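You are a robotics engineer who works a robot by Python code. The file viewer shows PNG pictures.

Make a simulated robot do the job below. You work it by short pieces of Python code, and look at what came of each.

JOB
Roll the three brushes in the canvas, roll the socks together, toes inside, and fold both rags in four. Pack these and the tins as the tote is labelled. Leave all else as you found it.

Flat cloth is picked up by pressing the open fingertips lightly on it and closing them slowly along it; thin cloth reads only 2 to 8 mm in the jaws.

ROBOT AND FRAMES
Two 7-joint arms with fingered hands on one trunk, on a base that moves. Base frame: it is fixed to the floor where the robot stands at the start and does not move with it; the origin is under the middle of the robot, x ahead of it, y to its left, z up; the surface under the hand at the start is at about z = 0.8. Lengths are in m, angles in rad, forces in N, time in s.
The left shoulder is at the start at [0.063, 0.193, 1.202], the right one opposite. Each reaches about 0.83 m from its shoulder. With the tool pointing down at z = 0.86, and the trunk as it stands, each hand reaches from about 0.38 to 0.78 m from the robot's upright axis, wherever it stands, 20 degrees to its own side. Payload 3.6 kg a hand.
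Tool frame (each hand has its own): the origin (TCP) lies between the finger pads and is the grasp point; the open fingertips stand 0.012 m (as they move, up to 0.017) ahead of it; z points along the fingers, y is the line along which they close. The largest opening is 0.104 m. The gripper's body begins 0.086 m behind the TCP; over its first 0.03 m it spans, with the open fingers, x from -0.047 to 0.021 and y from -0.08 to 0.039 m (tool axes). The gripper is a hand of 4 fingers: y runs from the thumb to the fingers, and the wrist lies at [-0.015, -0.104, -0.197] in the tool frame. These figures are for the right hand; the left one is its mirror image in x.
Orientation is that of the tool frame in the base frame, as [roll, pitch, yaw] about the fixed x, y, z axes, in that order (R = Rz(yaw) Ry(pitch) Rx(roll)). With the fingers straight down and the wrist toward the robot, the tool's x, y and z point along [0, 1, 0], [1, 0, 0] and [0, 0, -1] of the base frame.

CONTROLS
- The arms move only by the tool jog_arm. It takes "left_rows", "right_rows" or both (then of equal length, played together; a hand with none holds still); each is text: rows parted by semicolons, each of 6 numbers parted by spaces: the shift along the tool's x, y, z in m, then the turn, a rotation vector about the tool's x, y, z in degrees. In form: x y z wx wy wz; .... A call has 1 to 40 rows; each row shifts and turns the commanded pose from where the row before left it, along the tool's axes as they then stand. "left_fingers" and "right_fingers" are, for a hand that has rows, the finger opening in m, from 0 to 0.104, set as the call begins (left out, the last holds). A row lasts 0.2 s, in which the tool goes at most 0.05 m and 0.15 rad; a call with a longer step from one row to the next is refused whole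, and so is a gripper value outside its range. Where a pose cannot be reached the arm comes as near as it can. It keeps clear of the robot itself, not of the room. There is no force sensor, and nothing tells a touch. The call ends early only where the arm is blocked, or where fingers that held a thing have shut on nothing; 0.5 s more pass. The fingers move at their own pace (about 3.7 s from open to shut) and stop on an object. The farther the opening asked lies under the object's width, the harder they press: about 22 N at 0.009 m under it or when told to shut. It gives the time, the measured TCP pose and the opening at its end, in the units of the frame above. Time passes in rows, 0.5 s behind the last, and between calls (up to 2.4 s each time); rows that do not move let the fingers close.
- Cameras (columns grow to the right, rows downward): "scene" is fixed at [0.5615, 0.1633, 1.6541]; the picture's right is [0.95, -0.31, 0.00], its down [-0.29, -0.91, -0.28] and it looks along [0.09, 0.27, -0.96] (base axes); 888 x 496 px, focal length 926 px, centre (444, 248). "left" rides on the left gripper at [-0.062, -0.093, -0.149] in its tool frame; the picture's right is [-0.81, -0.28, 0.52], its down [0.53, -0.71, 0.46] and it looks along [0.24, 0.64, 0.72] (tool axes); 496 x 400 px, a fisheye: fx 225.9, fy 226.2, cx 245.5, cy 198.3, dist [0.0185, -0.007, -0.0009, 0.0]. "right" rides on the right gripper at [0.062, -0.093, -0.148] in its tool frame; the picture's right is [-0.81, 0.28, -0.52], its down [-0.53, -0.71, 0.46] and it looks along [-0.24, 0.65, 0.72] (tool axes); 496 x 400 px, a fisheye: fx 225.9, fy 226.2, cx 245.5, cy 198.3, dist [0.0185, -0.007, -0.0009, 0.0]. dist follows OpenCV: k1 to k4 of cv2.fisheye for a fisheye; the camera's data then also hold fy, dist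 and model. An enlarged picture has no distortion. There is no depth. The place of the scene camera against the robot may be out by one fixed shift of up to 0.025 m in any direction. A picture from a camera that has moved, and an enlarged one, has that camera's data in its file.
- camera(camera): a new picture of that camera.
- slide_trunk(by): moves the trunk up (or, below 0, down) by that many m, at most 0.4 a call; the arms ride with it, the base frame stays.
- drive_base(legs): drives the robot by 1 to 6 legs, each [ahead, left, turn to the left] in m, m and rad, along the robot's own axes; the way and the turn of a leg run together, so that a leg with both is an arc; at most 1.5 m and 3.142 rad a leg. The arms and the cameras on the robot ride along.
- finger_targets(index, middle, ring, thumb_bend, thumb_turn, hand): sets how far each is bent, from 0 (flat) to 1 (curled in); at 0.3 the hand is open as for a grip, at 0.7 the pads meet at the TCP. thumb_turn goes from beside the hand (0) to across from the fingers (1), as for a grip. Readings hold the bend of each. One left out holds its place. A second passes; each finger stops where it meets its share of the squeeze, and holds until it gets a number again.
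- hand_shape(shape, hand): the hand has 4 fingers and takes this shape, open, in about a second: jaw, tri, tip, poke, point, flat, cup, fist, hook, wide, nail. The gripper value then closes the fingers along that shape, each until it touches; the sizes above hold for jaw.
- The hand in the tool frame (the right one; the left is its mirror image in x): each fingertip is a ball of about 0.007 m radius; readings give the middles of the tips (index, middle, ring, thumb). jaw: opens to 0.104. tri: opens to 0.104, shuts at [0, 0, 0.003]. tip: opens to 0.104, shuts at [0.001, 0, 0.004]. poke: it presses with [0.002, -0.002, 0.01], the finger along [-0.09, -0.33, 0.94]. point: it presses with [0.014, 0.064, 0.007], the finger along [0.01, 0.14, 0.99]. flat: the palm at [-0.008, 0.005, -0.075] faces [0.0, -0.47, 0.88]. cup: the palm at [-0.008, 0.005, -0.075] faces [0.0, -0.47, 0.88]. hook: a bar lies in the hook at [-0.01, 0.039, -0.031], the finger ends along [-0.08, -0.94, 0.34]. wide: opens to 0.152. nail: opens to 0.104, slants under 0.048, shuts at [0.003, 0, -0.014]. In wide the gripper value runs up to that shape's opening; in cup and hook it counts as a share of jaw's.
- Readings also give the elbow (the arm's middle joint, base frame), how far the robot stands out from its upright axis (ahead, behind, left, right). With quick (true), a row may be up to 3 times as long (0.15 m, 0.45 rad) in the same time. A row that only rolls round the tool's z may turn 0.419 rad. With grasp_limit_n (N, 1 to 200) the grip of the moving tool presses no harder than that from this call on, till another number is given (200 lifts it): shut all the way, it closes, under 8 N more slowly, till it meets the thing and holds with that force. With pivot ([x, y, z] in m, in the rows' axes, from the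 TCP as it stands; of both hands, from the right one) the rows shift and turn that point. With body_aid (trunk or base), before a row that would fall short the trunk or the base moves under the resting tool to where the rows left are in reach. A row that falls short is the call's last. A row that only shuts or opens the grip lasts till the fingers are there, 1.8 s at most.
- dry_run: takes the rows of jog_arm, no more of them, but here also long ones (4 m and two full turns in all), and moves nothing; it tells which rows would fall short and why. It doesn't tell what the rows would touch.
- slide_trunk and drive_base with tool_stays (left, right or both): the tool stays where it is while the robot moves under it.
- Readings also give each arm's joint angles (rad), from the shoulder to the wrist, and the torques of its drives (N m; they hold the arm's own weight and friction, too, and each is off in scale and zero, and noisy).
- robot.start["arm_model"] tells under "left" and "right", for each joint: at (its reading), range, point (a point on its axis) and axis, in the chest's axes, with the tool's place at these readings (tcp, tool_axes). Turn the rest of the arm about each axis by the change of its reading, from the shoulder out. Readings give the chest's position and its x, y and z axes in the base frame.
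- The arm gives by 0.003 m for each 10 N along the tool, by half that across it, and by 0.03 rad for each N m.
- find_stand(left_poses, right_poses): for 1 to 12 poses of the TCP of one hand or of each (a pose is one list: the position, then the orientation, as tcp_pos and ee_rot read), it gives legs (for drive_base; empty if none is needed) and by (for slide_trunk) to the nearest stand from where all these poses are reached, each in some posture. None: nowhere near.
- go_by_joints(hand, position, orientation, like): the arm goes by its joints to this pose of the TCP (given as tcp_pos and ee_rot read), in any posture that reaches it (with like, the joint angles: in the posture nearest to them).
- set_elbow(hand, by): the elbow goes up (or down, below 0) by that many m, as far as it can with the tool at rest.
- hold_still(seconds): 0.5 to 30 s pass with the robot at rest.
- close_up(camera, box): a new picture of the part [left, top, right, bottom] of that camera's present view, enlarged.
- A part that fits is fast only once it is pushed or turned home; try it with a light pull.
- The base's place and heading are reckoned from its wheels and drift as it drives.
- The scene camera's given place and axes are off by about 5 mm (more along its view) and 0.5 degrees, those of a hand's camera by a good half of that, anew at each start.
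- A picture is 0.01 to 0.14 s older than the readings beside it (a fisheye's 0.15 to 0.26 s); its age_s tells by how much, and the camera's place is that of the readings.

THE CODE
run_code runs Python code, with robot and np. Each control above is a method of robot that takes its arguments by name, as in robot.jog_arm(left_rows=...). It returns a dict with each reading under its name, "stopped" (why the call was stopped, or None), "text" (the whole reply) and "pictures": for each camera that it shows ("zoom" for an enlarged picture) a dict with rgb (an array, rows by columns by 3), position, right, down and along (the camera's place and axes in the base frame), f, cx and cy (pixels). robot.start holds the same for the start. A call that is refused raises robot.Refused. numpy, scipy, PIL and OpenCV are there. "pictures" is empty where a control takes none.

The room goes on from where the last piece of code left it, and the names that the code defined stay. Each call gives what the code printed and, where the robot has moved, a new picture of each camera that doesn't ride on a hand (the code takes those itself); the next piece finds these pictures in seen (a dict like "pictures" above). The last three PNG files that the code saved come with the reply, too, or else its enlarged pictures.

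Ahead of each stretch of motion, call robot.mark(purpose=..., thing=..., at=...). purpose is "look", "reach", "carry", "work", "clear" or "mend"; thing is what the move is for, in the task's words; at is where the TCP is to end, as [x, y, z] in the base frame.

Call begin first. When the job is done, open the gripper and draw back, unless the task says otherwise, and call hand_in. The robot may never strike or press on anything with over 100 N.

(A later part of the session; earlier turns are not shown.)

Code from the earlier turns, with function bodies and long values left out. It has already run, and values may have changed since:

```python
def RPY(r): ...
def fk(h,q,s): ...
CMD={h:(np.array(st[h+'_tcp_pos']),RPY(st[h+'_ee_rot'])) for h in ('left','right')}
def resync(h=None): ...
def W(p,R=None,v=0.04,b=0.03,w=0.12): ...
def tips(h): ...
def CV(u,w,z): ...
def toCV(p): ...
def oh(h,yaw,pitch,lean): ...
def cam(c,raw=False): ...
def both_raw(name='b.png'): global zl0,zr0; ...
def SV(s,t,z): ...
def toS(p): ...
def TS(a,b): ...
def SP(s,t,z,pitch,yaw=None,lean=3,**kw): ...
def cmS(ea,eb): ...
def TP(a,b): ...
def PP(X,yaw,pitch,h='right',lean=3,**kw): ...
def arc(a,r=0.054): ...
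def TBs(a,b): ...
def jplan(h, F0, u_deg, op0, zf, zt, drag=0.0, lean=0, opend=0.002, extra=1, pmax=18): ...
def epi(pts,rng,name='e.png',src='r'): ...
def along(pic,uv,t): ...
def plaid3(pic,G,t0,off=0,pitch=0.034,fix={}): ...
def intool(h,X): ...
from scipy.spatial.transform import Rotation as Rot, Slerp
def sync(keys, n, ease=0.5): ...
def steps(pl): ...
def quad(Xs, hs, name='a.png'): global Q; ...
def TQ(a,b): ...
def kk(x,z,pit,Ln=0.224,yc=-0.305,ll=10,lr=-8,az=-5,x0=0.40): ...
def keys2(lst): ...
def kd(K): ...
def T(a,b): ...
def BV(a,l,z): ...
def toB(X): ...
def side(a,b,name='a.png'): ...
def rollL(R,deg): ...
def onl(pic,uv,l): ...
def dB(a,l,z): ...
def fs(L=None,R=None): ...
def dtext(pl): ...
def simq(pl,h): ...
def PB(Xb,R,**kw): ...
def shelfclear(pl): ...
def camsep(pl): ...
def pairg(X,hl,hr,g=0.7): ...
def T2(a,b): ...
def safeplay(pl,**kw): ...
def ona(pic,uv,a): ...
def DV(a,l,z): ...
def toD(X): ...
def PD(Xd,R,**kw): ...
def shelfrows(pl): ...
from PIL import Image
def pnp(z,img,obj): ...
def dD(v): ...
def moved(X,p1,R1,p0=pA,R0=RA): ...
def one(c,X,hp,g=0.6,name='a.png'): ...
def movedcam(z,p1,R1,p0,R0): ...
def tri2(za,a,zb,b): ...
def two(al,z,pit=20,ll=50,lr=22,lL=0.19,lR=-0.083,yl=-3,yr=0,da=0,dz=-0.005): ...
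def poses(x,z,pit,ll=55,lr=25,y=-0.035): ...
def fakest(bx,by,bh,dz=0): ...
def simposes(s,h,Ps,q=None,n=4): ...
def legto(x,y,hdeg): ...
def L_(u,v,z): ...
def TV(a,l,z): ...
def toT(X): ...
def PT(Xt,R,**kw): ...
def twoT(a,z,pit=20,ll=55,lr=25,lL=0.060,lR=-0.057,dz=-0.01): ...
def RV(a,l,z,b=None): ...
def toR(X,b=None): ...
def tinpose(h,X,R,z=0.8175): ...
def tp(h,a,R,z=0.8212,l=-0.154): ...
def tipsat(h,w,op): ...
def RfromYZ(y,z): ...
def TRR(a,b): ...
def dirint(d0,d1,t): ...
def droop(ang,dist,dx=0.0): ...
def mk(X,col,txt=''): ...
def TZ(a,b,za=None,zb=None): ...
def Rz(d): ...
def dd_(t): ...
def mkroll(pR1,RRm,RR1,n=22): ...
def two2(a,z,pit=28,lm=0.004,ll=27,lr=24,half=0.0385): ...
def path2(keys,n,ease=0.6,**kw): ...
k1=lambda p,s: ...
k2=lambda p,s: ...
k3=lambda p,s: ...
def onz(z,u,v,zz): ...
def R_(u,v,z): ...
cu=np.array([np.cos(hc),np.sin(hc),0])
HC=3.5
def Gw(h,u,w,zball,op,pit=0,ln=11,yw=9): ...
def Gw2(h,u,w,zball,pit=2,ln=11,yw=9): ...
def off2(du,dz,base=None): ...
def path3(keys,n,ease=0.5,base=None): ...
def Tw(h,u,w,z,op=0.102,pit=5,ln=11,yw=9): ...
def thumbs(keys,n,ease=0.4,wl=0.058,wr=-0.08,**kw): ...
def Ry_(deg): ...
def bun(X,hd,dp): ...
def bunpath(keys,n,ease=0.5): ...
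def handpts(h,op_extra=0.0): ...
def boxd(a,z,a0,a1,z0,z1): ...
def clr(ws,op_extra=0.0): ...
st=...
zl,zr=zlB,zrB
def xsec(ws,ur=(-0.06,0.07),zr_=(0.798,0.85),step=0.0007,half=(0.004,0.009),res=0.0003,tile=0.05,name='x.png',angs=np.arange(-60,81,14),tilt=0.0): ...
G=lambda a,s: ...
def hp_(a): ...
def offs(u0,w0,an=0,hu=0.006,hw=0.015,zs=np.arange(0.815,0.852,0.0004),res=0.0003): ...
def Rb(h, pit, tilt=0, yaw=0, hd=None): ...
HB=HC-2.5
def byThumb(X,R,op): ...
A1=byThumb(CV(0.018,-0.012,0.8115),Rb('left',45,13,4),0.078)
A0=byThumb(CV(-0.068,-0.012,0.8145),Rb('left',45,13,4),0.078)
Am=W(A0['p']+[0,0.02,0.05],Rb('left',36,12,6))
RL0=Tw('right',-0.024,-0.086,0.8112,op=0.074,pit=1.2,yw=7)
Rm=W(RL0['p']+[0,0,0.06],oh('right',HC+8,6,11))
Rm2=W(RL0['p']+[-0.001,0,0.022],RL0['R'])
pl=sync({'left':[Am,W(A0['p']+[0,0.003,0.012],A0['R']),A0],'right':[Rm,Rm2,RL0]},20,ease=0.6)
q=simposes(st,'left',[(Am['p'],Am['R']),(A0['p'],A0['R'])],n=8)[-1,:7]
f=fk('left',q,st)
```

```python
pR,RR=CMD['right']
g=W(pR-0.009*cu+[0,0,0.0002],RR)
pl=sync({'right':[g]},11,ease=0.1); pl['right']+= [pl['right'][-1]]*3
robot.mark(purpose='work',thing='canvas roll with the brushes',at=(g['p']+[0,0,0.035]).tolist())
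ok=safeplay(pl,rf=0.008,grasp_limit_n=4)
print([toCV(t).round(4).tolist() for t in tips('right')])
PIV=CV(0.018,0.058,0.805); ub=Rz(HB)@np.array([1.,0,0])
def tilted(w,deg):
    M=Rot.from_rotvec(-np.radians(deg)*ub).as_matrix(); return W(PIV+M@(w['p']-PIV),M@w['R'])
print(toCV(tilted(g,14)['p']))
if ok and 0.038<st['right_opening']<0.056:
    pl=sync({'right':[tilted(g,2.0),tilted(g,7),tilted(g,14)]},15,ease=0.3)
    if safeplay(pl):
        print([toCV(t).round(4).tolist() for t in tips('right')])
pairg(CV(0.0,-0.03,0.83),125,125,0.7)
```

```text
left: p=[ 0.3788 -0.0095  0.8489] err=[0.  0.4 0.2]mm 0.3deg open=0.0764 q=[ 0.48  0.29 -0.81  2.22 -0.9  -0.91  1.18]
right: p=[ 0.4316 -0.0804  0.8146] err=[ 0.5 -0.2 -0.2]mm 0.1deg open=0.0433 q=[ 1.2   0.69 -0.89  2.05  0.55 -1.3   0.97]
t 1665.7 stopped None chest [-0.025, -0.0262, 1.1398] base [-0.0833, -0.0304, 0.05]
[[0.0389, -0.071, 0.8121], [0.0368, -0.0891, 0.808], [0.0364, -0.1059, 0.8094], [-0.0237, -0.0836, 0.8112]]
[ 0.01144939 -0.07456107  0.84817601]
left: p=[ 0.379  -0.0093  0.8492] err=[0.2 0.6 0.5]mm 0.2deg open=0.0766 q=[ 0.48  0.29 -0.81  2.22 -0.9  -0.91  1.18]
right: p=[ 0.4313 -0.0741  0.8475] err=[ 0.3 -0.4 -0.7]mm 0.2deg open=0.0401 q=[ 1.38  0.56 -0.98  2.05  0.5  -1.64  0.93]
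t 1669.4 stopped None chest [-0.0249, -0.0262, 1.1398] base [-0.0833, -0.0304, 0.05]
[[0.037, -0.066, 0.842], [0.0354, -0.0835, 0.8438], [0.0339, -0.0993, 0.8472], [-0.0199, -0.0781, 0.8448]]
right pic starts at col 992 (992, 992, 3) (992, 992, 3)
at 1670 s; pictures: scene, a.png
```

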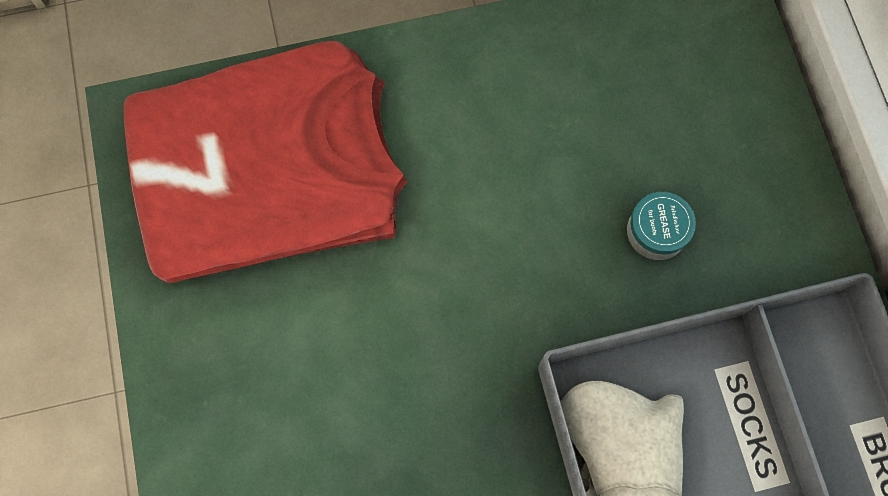

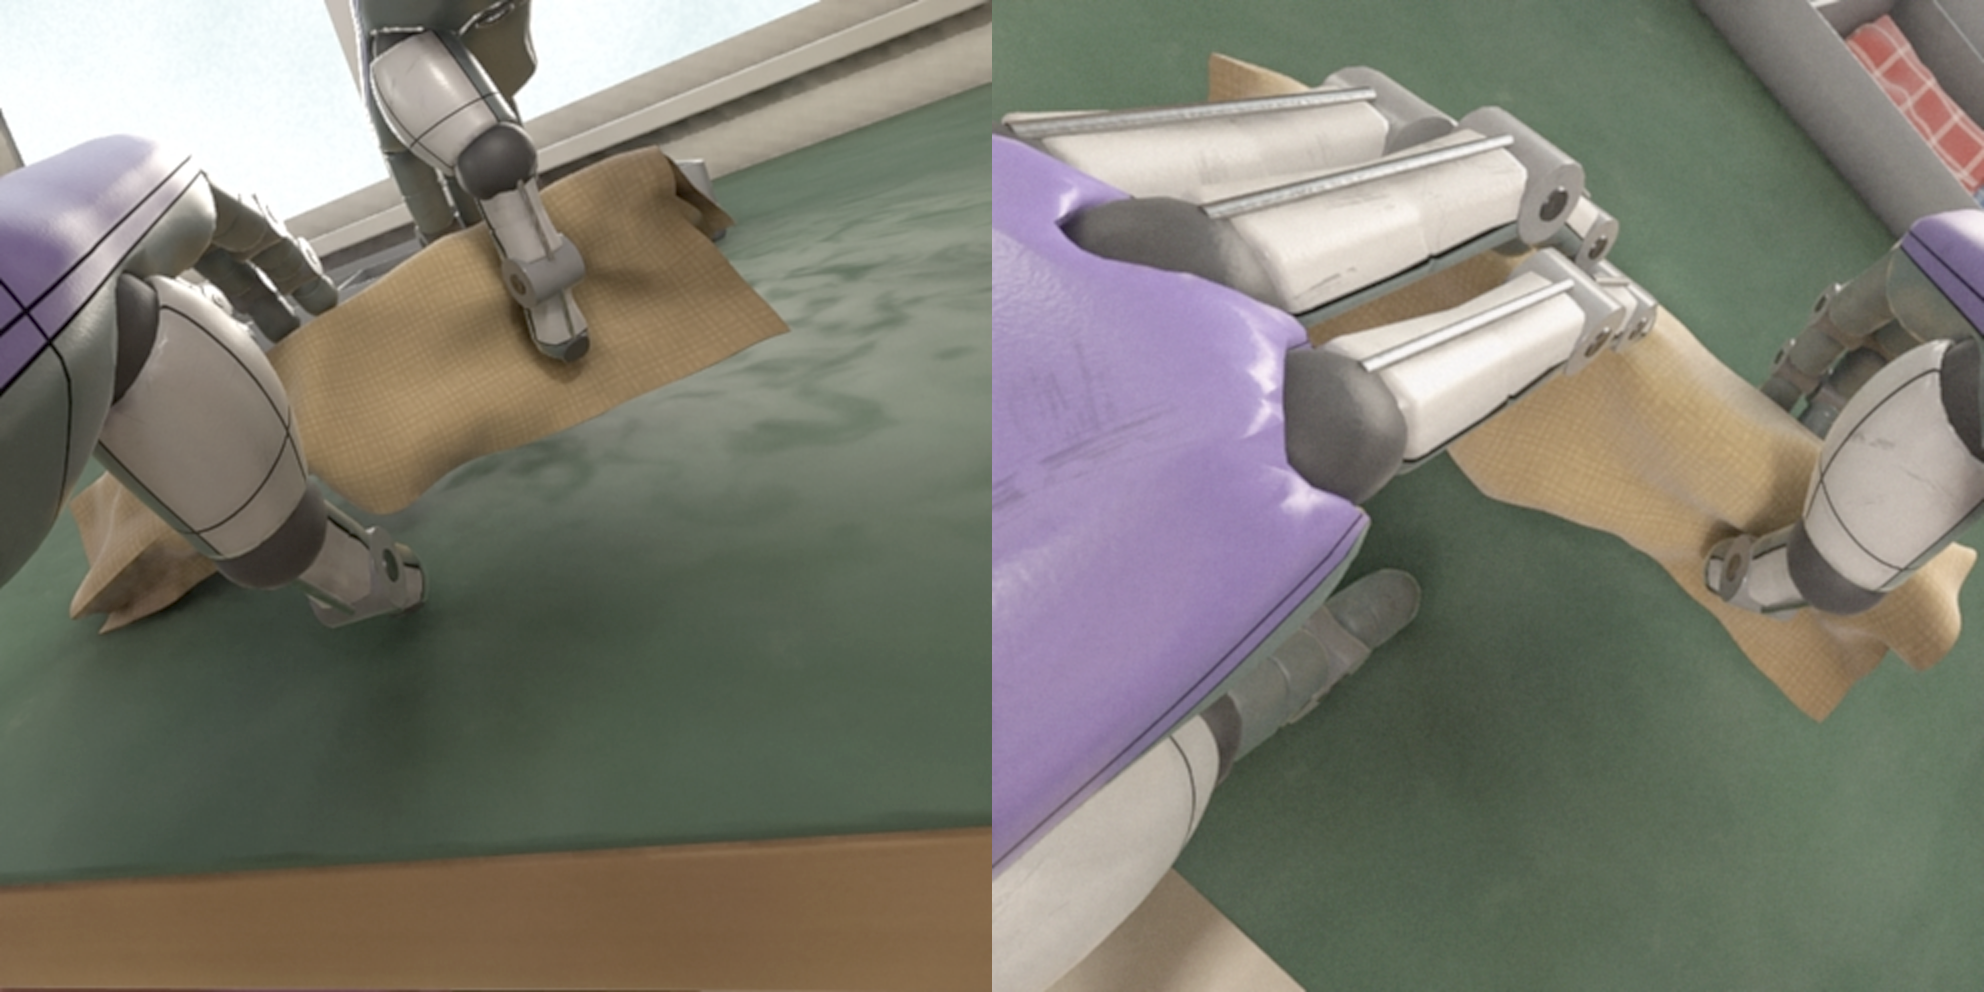

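```python
RA=Rb('left',45,14,4)
ks=[byThumb(CV(u,-0.009,z),RA,0.0766) for u,z in ((-0.045,0.8125),(-0.015,0.8115),(0.016,0.8115))]
pl=sync({'left':ks,'right':[tilted(g,16),tilted(g,17),tilted(g,17)]},13,ease=0.5)
print(camsep(pl))
robot.mark(purpose='reach',thing='canvas roll with the brushes',at=ks[-1]['p'].tolist())
if safeplay(pl):
    for h in ('left','right'): print([toCV(t).round(4).tolist() for t in tips(h)])
    pairg(CV(0.01,-0.03,0.835),125,125,0.7)
```

```text
0.11546576214864959
STOPPED stopped in row 13 (right hand): the held thing left the tool; the commanded pose is now the measured one
left: p=[ 0.462  -0.0009  0.8448] err=[ 0.   0.4 -0.4]mm 0.2deg open=0.0808 q=[ 0.68  0.26 -0.73  2.   -0.73 -0.83  1.2 ]
right: p=[ 0.4306 -0.0713  0.8551] err=[-0.3 -0.   0. ]mm 0.2deg open=0.0248 q=[ 1.41  0.52 -1.    2.04  0.49 -1.71  0.92]
t 1673.7 stopped stopped in row 13 (right hand): the held thing left the tool; the commanded pose is now the measured one chest [-0.0251, -0.0263, 1.1399] base [-0.0833, -0.0304, 0.05]
stopped
at 1674 s; pictures: scene
```

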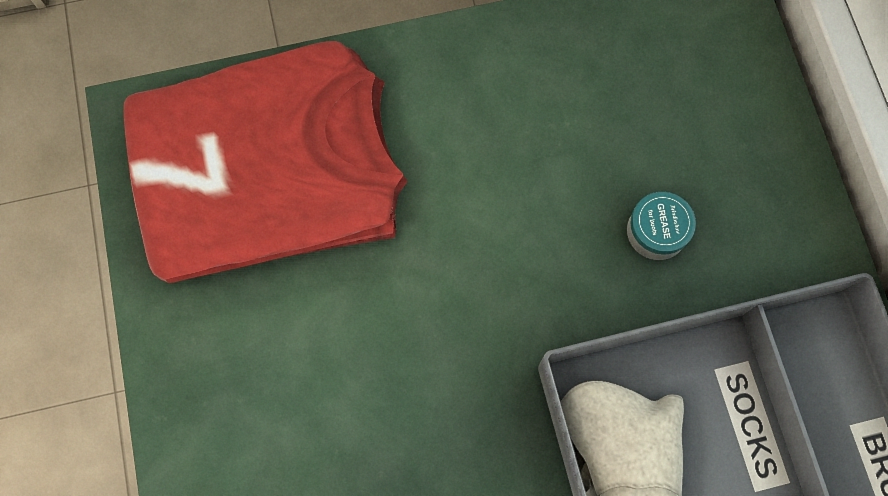

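```python
for h in ('left','right'): print([toCV(t).round(4).tolist() for t in tips(h)])
both_raw()
pairg(CV(0.02,-0.03,0.83),125,125,0.7)
```

```text
[[0.0819, -0.0068, 0.8756], [0.0839, 0.0099, 0.8721], [0.0835, 0.027, 0.8698], [0.0169, -0.0087, 0.8102]]
[[0.0268, -0.0639, 0.8508], [0.0254, -0.0818, 0.8528], [0.0337, -0.0964, 0.857], [-0.0092, -0.0754, 0.8533]]
right pic starts at col 992 (992, 992, 3) (992, 992, 3)
at 1675 s; pictures: b.png, a.png
```

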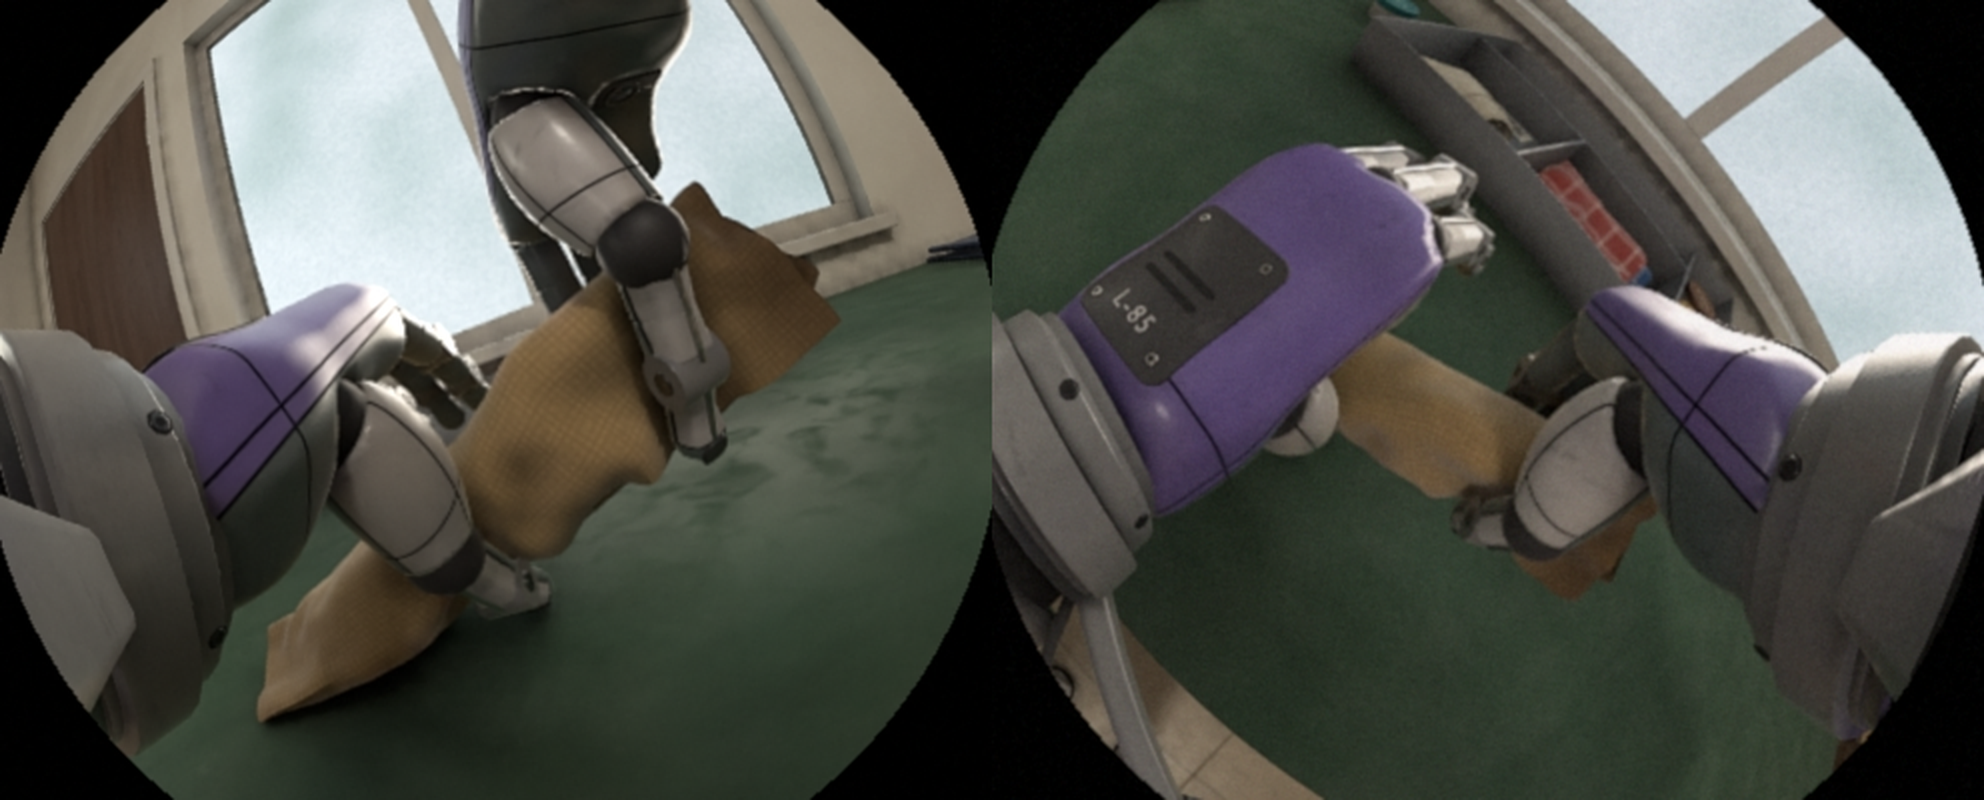

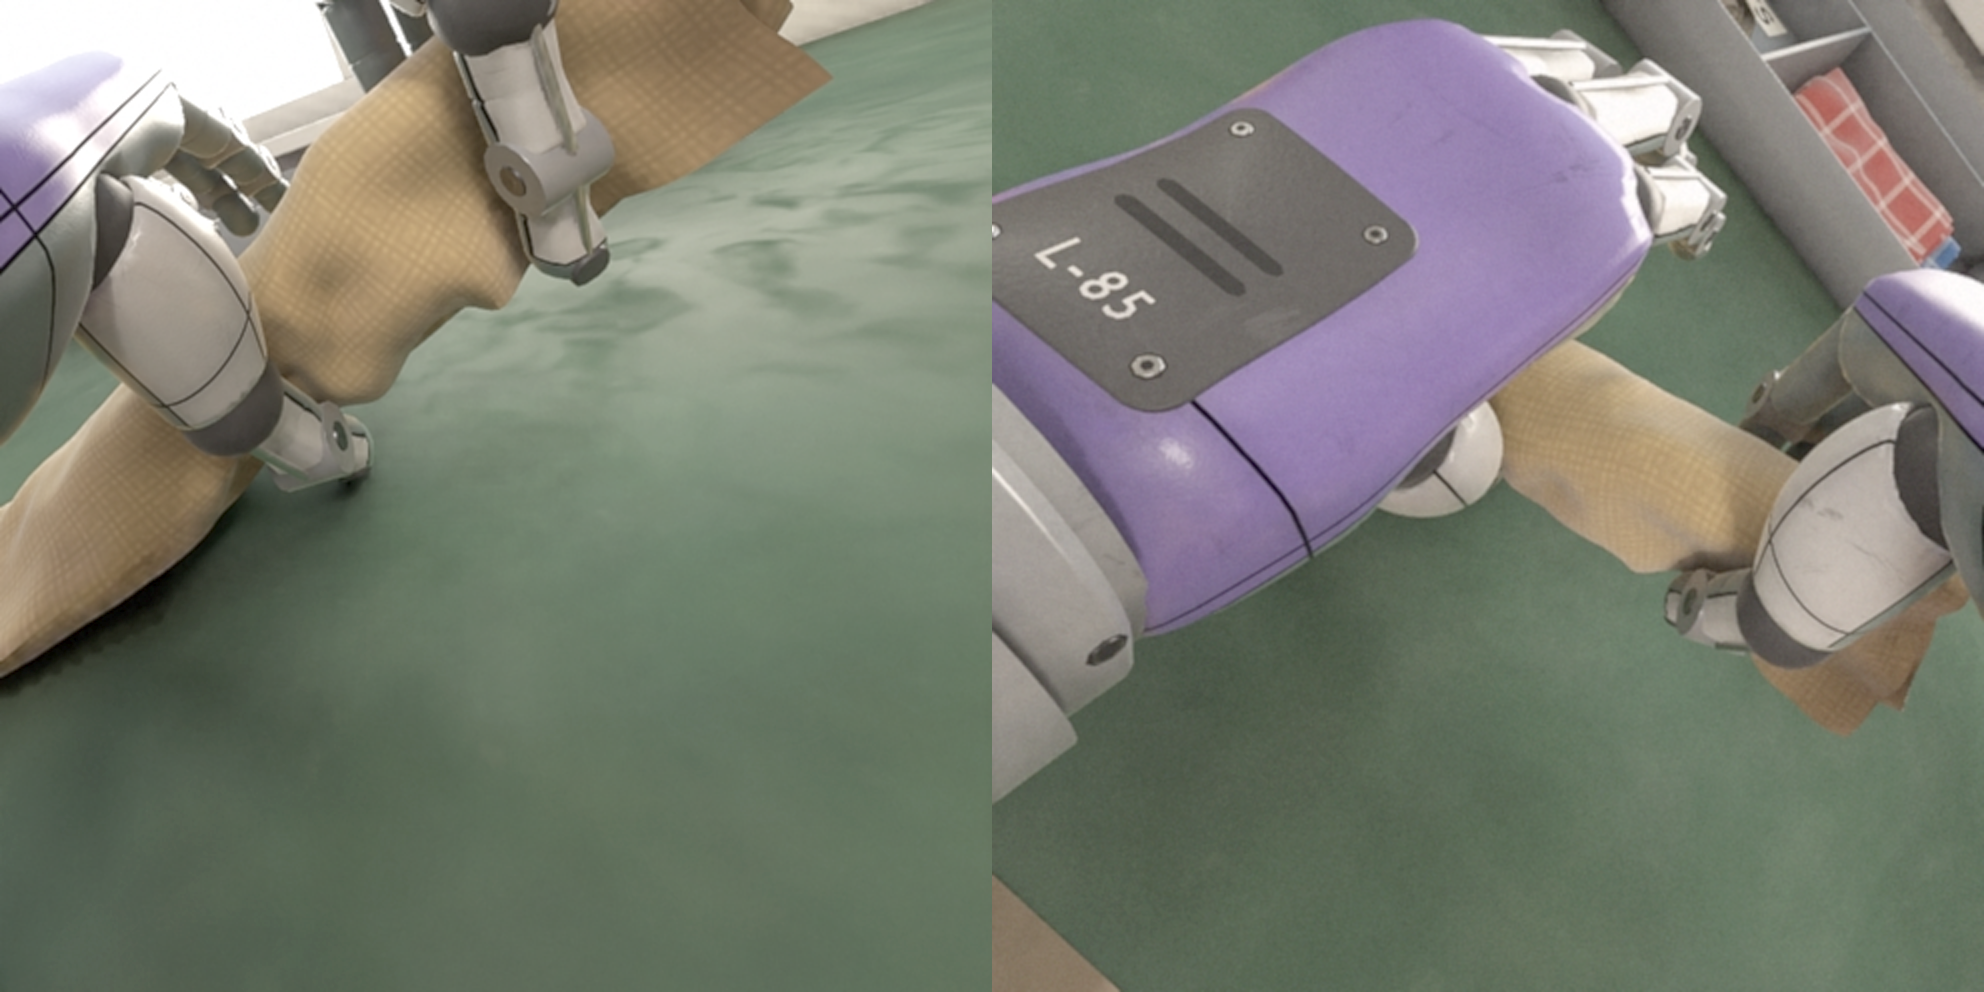

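```python
pL,RL=CMD['left']
pl=sync({'left':[W(pL-0.0095*cu+[0,0,-0.0135],RL)]},14,ease=0.2); pl['left']=[CMD['left']]*3+pl['left']+[pl['left'][-1]]*2
robot.mark(purpose='work',thing='canvas roll with the brushes',at=pl['left'][-1][0].tolist())
safeplay(pl,lf=0.014,grasp_limit_n=3)
for h in ('left','right'): print([toCV(t).round(4).tolist() for t in tips(h)])
both_raw()
pairg(CV(0.02,-0.03,0.845),150,125,0.7)
```

```text
left: p=[ 0.453  -0.0015  0.8312] err=[ 0.5 -0.  -0.1]mm 0.1deg open=0.0095 q=[ 0.64  0.26 -0.73  1.99 -0.78 -0.8   1.23]
right: p=[ 0.4305 -0.0713  0.8551] err=[-0.1  0.   0. ]mm 0.2deg open=0.008 q=[ 1.41  0.52 -1.    2.04  0.49 -1.71  0.92]
t 1681.3 stopped None chest [-0.0251, -0.0263, 1.14] base [-0.0833, -0.0304, 0.05]
[[0.0463, -0.0101, 0.8364], [0.0492, 0.0063, 0.8325], [0.0475, 0.0241, 0.829], [0.0294, -0.0054, 0.8188]]
[[0.0206, -0.0655, 0.851], [0.0227, -0.0813, 0.8527], [0.0259, -0.0971, 0.857], [-0.0006, -0.0742, 0.8527]]
right pic starts at col 992 (992, 992, 3) (992, 992, 3)
at 1681 s; pictures: scene, b.png, a.png
```

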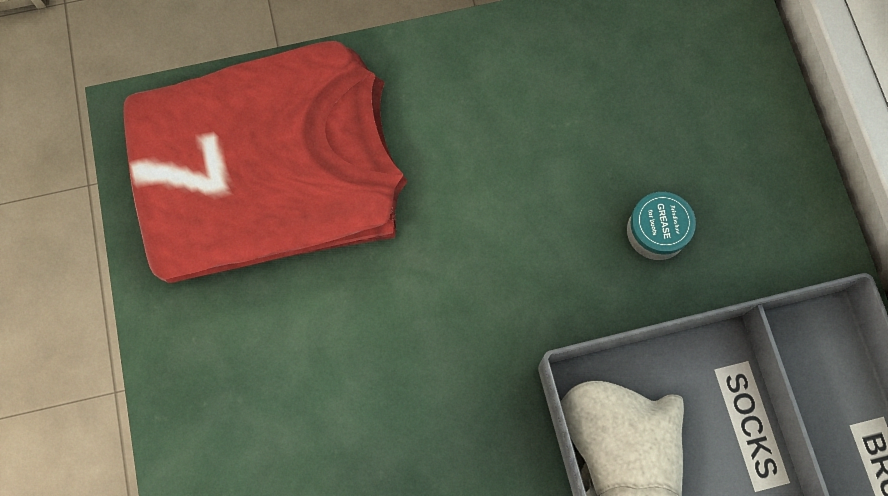

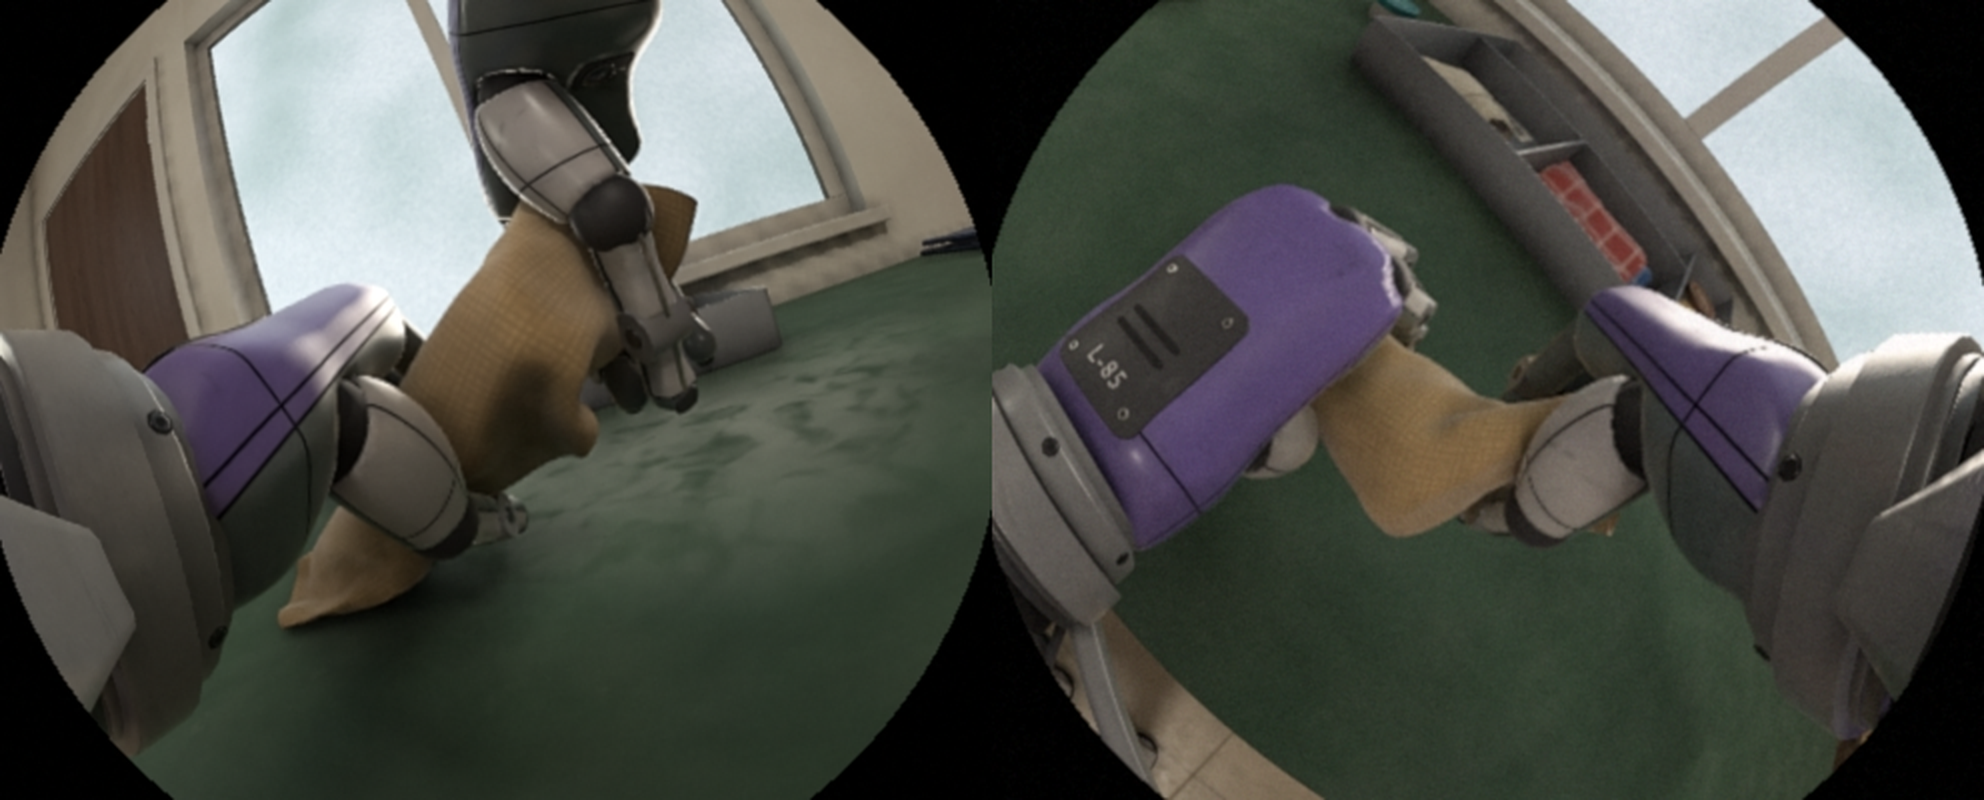

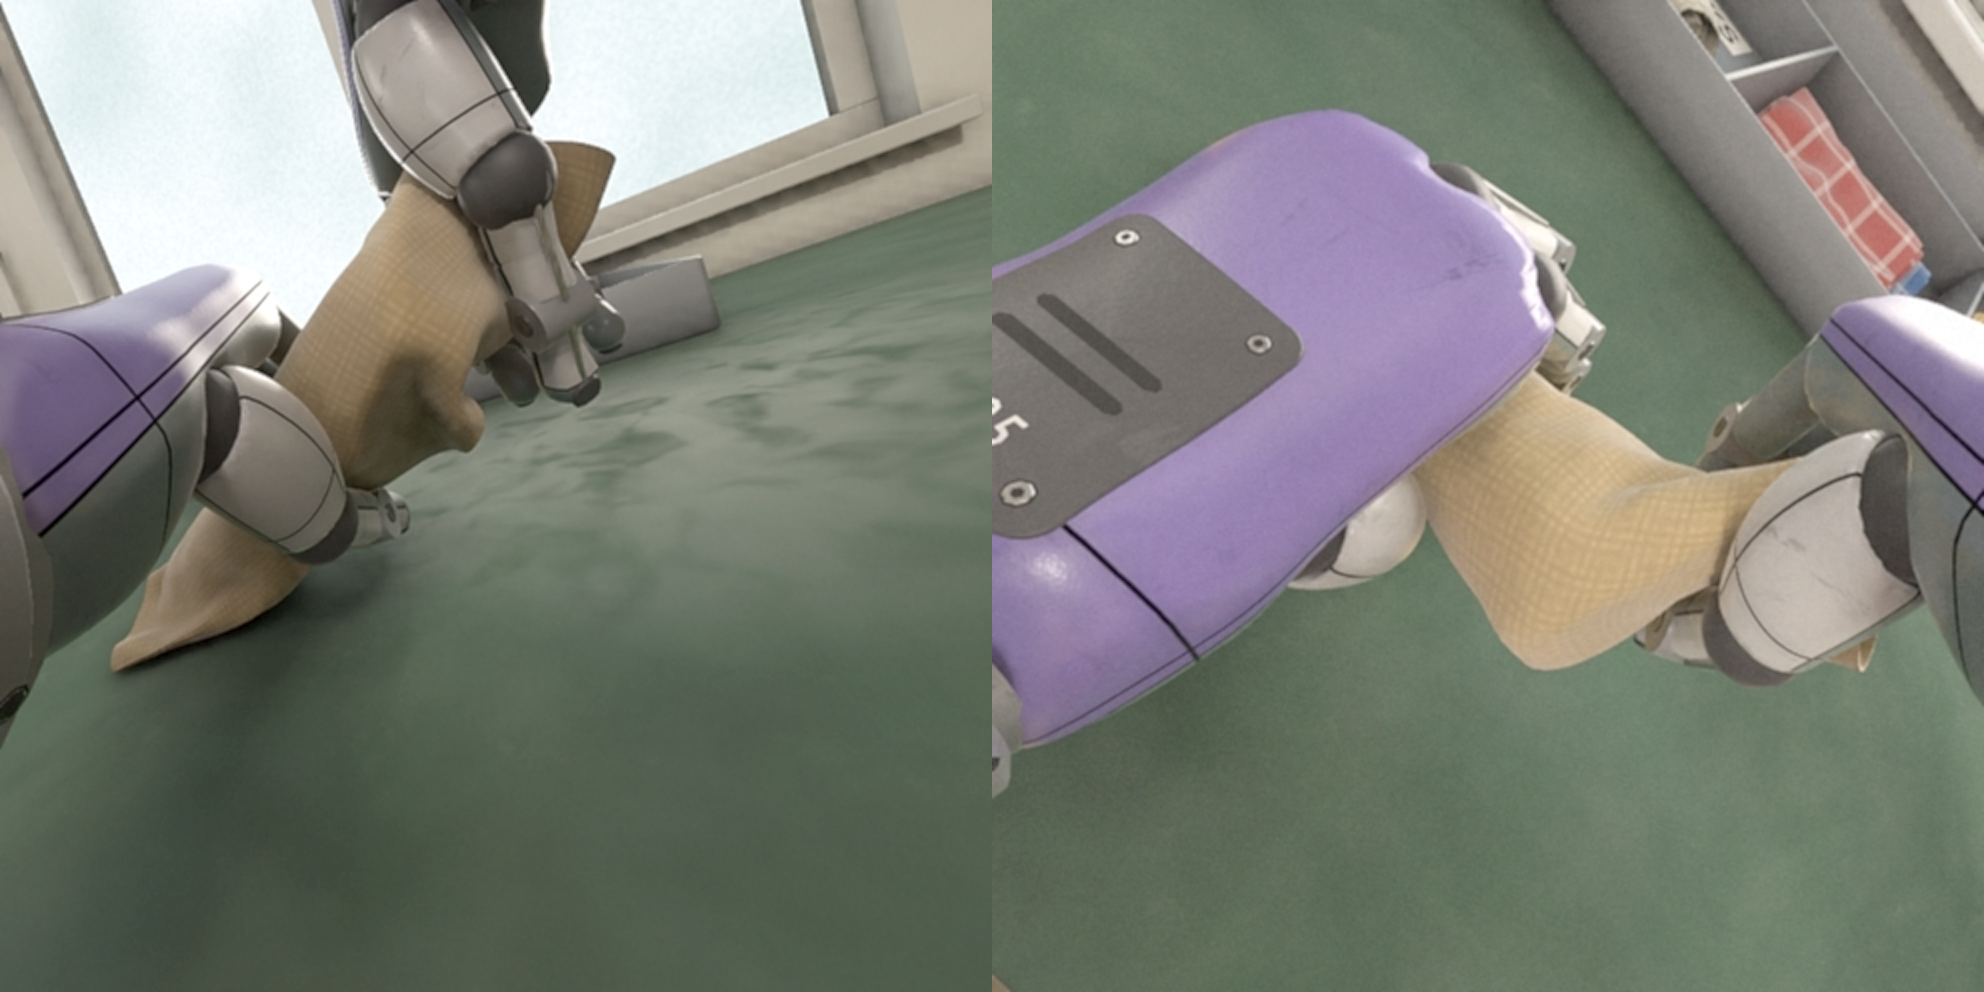

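```python
pairg(CV(0.0,-0.045,0.875),85,70,0.6); zlA,zrA=zl,zr; Image.open('a.png').save('l.png')
z=one('left',CV(0.02,0.06,0.82),60,0.55,'m.png')
for c in ('left','right'): print(c,toCV(cam(c)['position']).round(3))
```

```text
right pic starts at col 992 (992, 992, 3) (992, 992, 3)
left [-0.138 -0.036  0.883]
right [-0.089 -0.005  1.003]
at 1681 s; pictures: a.png, l.png, m.png
```

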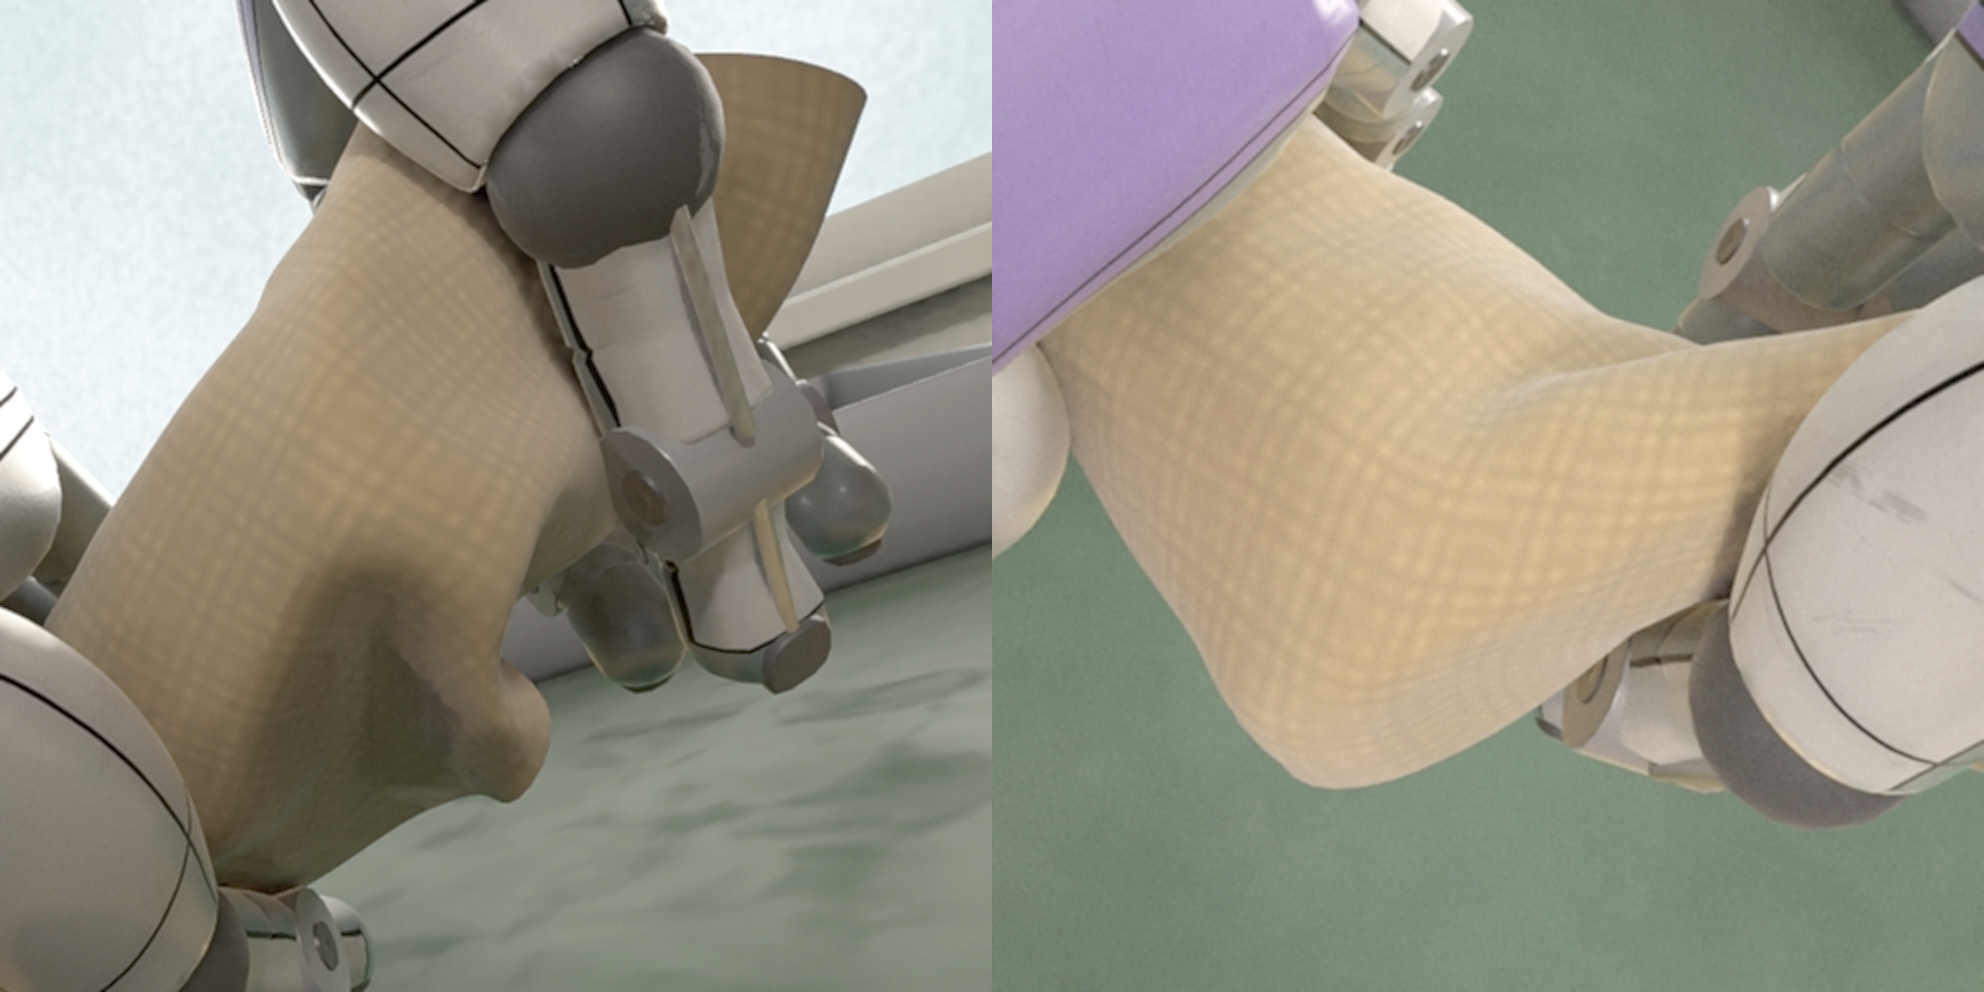

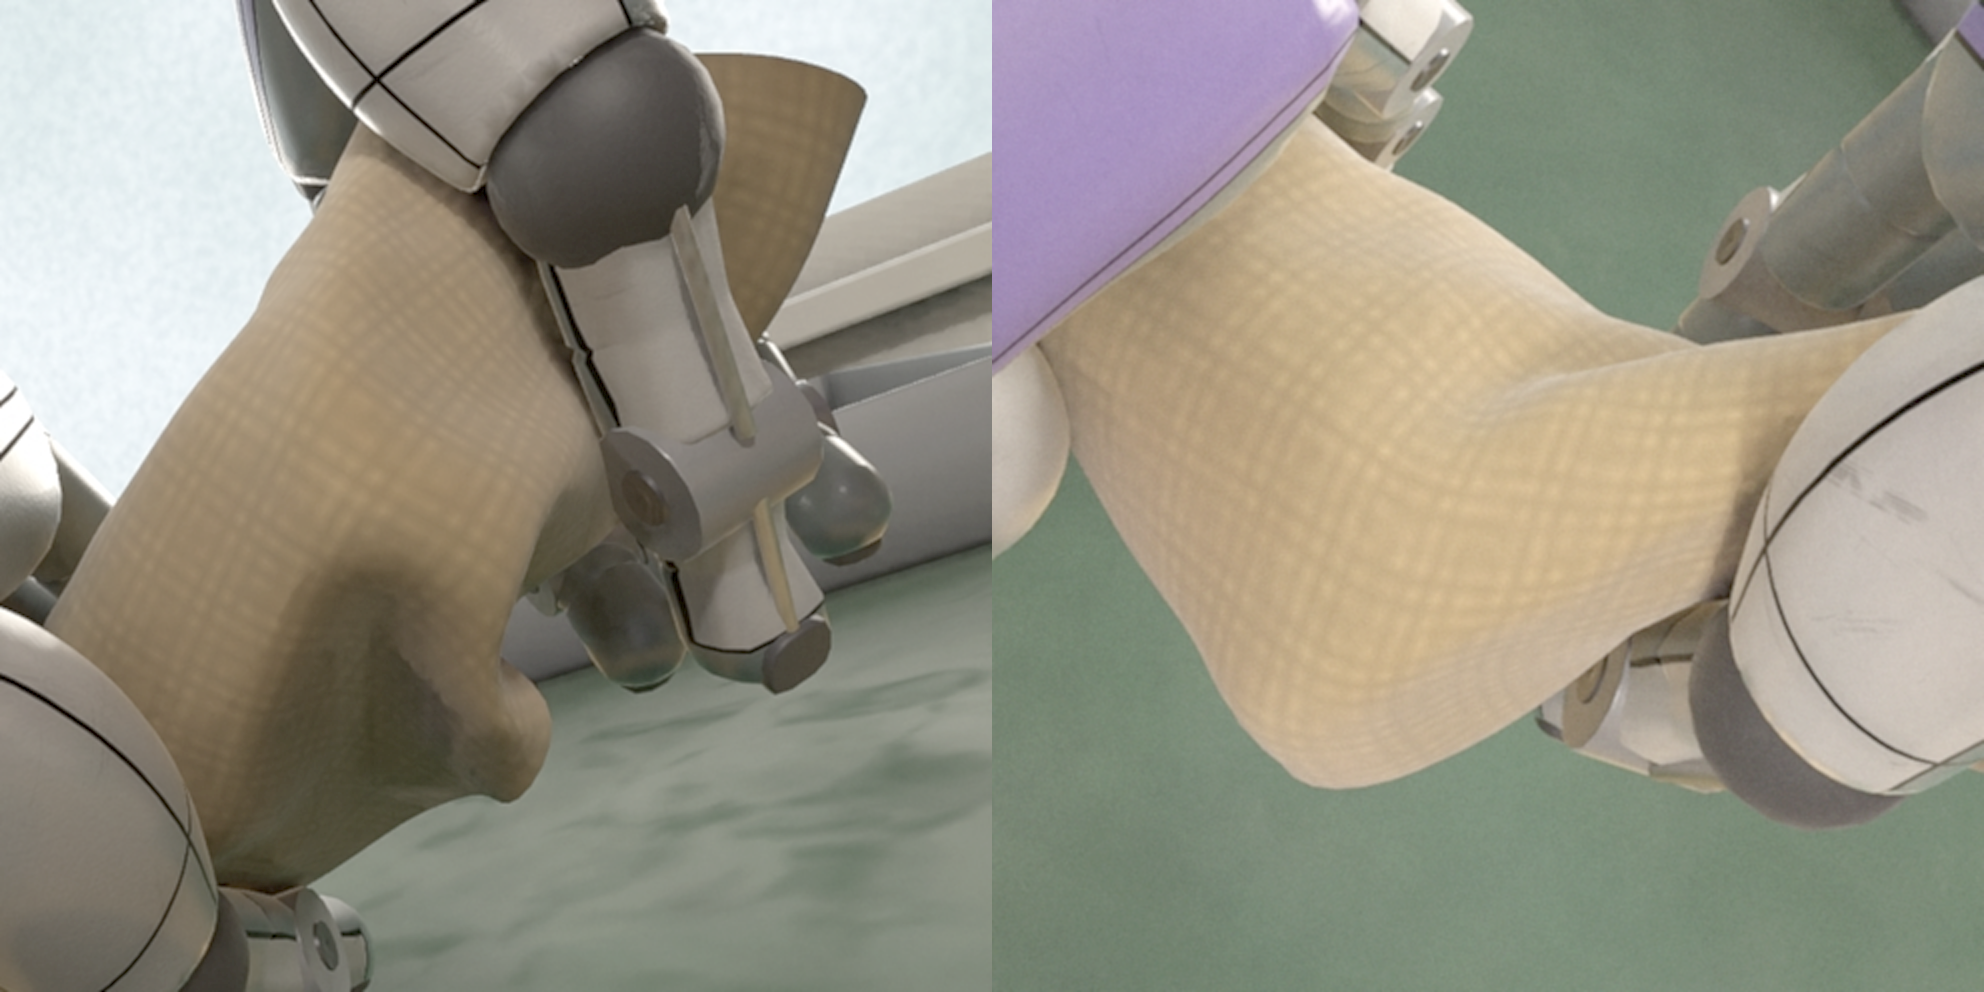

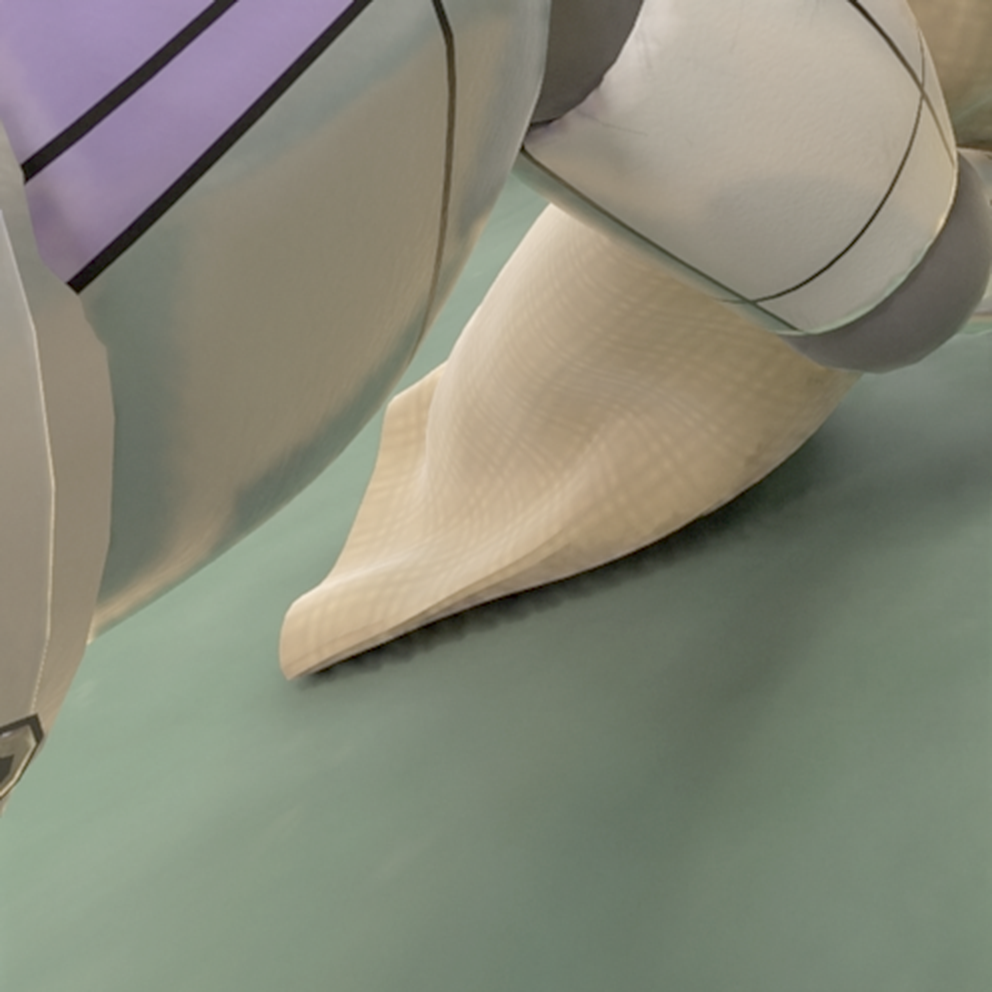

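```python
RC=np.array([0,0,-0.036])
def ring(h,X,pit,lean,yaw,hd=None):
    R=Rb(h,pit,lean if h=='left' else -lean,yaw,hd); return W(np.array(X)-R@RC,R)
for h in ('left','right'): print(h,toCV(CMD[h][0]+CMD[h][1]@RC).round(4))
kL=ring('left',CV(0.013,0.012,0.868),45,8,10); kR=ring('right',CV(0.011,-0.074,0.868),6,9,10)
pl=sync({'left':[kL],'right':[kR]},13,ease=0.7); print(camsep(pl))
robot.mark(purpose='carry',thing='canvas roll with the brushes',at=kL['p'].tolist())
if safeplay(pl):
    both_raw()
    pairg(CV(0.01,-0.03,0.86),160,140,0.6)
```

```text
left [0.0124 0.0052 0.8557]
right [ 0.0119 -0.0685  0.8909]
0.10130236118839328
STOPPED stopped in row 4 (right hand): the held thing left the tool; the commanded pose is now the measured one
left: p=[ 0.4528 -0.0006  0.8329] err=[  0.4  -5.9 -10.5]mm 7.0deg open=0.0088 q=[ 0.65  0.28 -0.74  2.   -0.77 -0.79  1.22]
right: p=[ 0.4317 -0.0704  0.851 ] err=[-2.4 -3.5 18.3]mm 13.7deg open=0.008 q=[ 1.37  0.55 -0.98  2.06  0.48 -1.64  0.94]
t 1682.3 stopped stopped in row 4 (right hand): the held thing left the tool; the commanded pose is now the measured one chest [-0.025, -0.0263, 1.1399] base [-0.0833, -0.0304, 0.05]
stopped
at 1682 s; pictures: scene
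```

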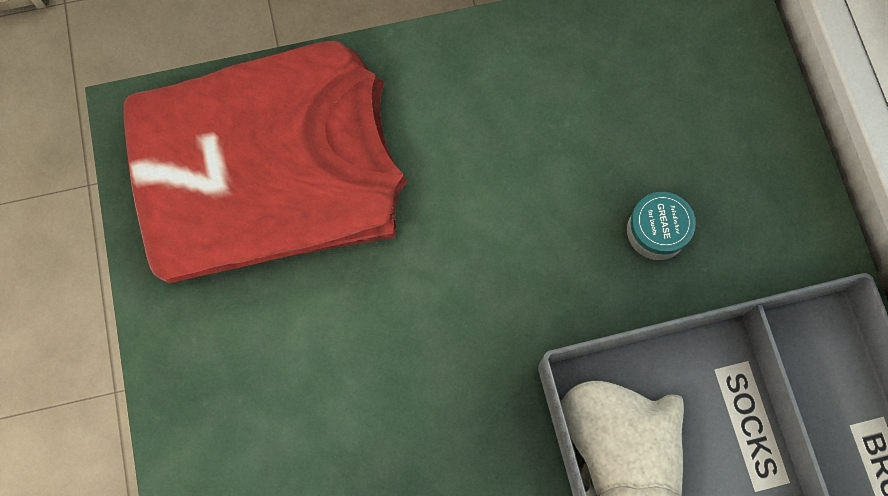

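```python
both_raw()
```

```text
at 1683 s; pictures: b.png
```

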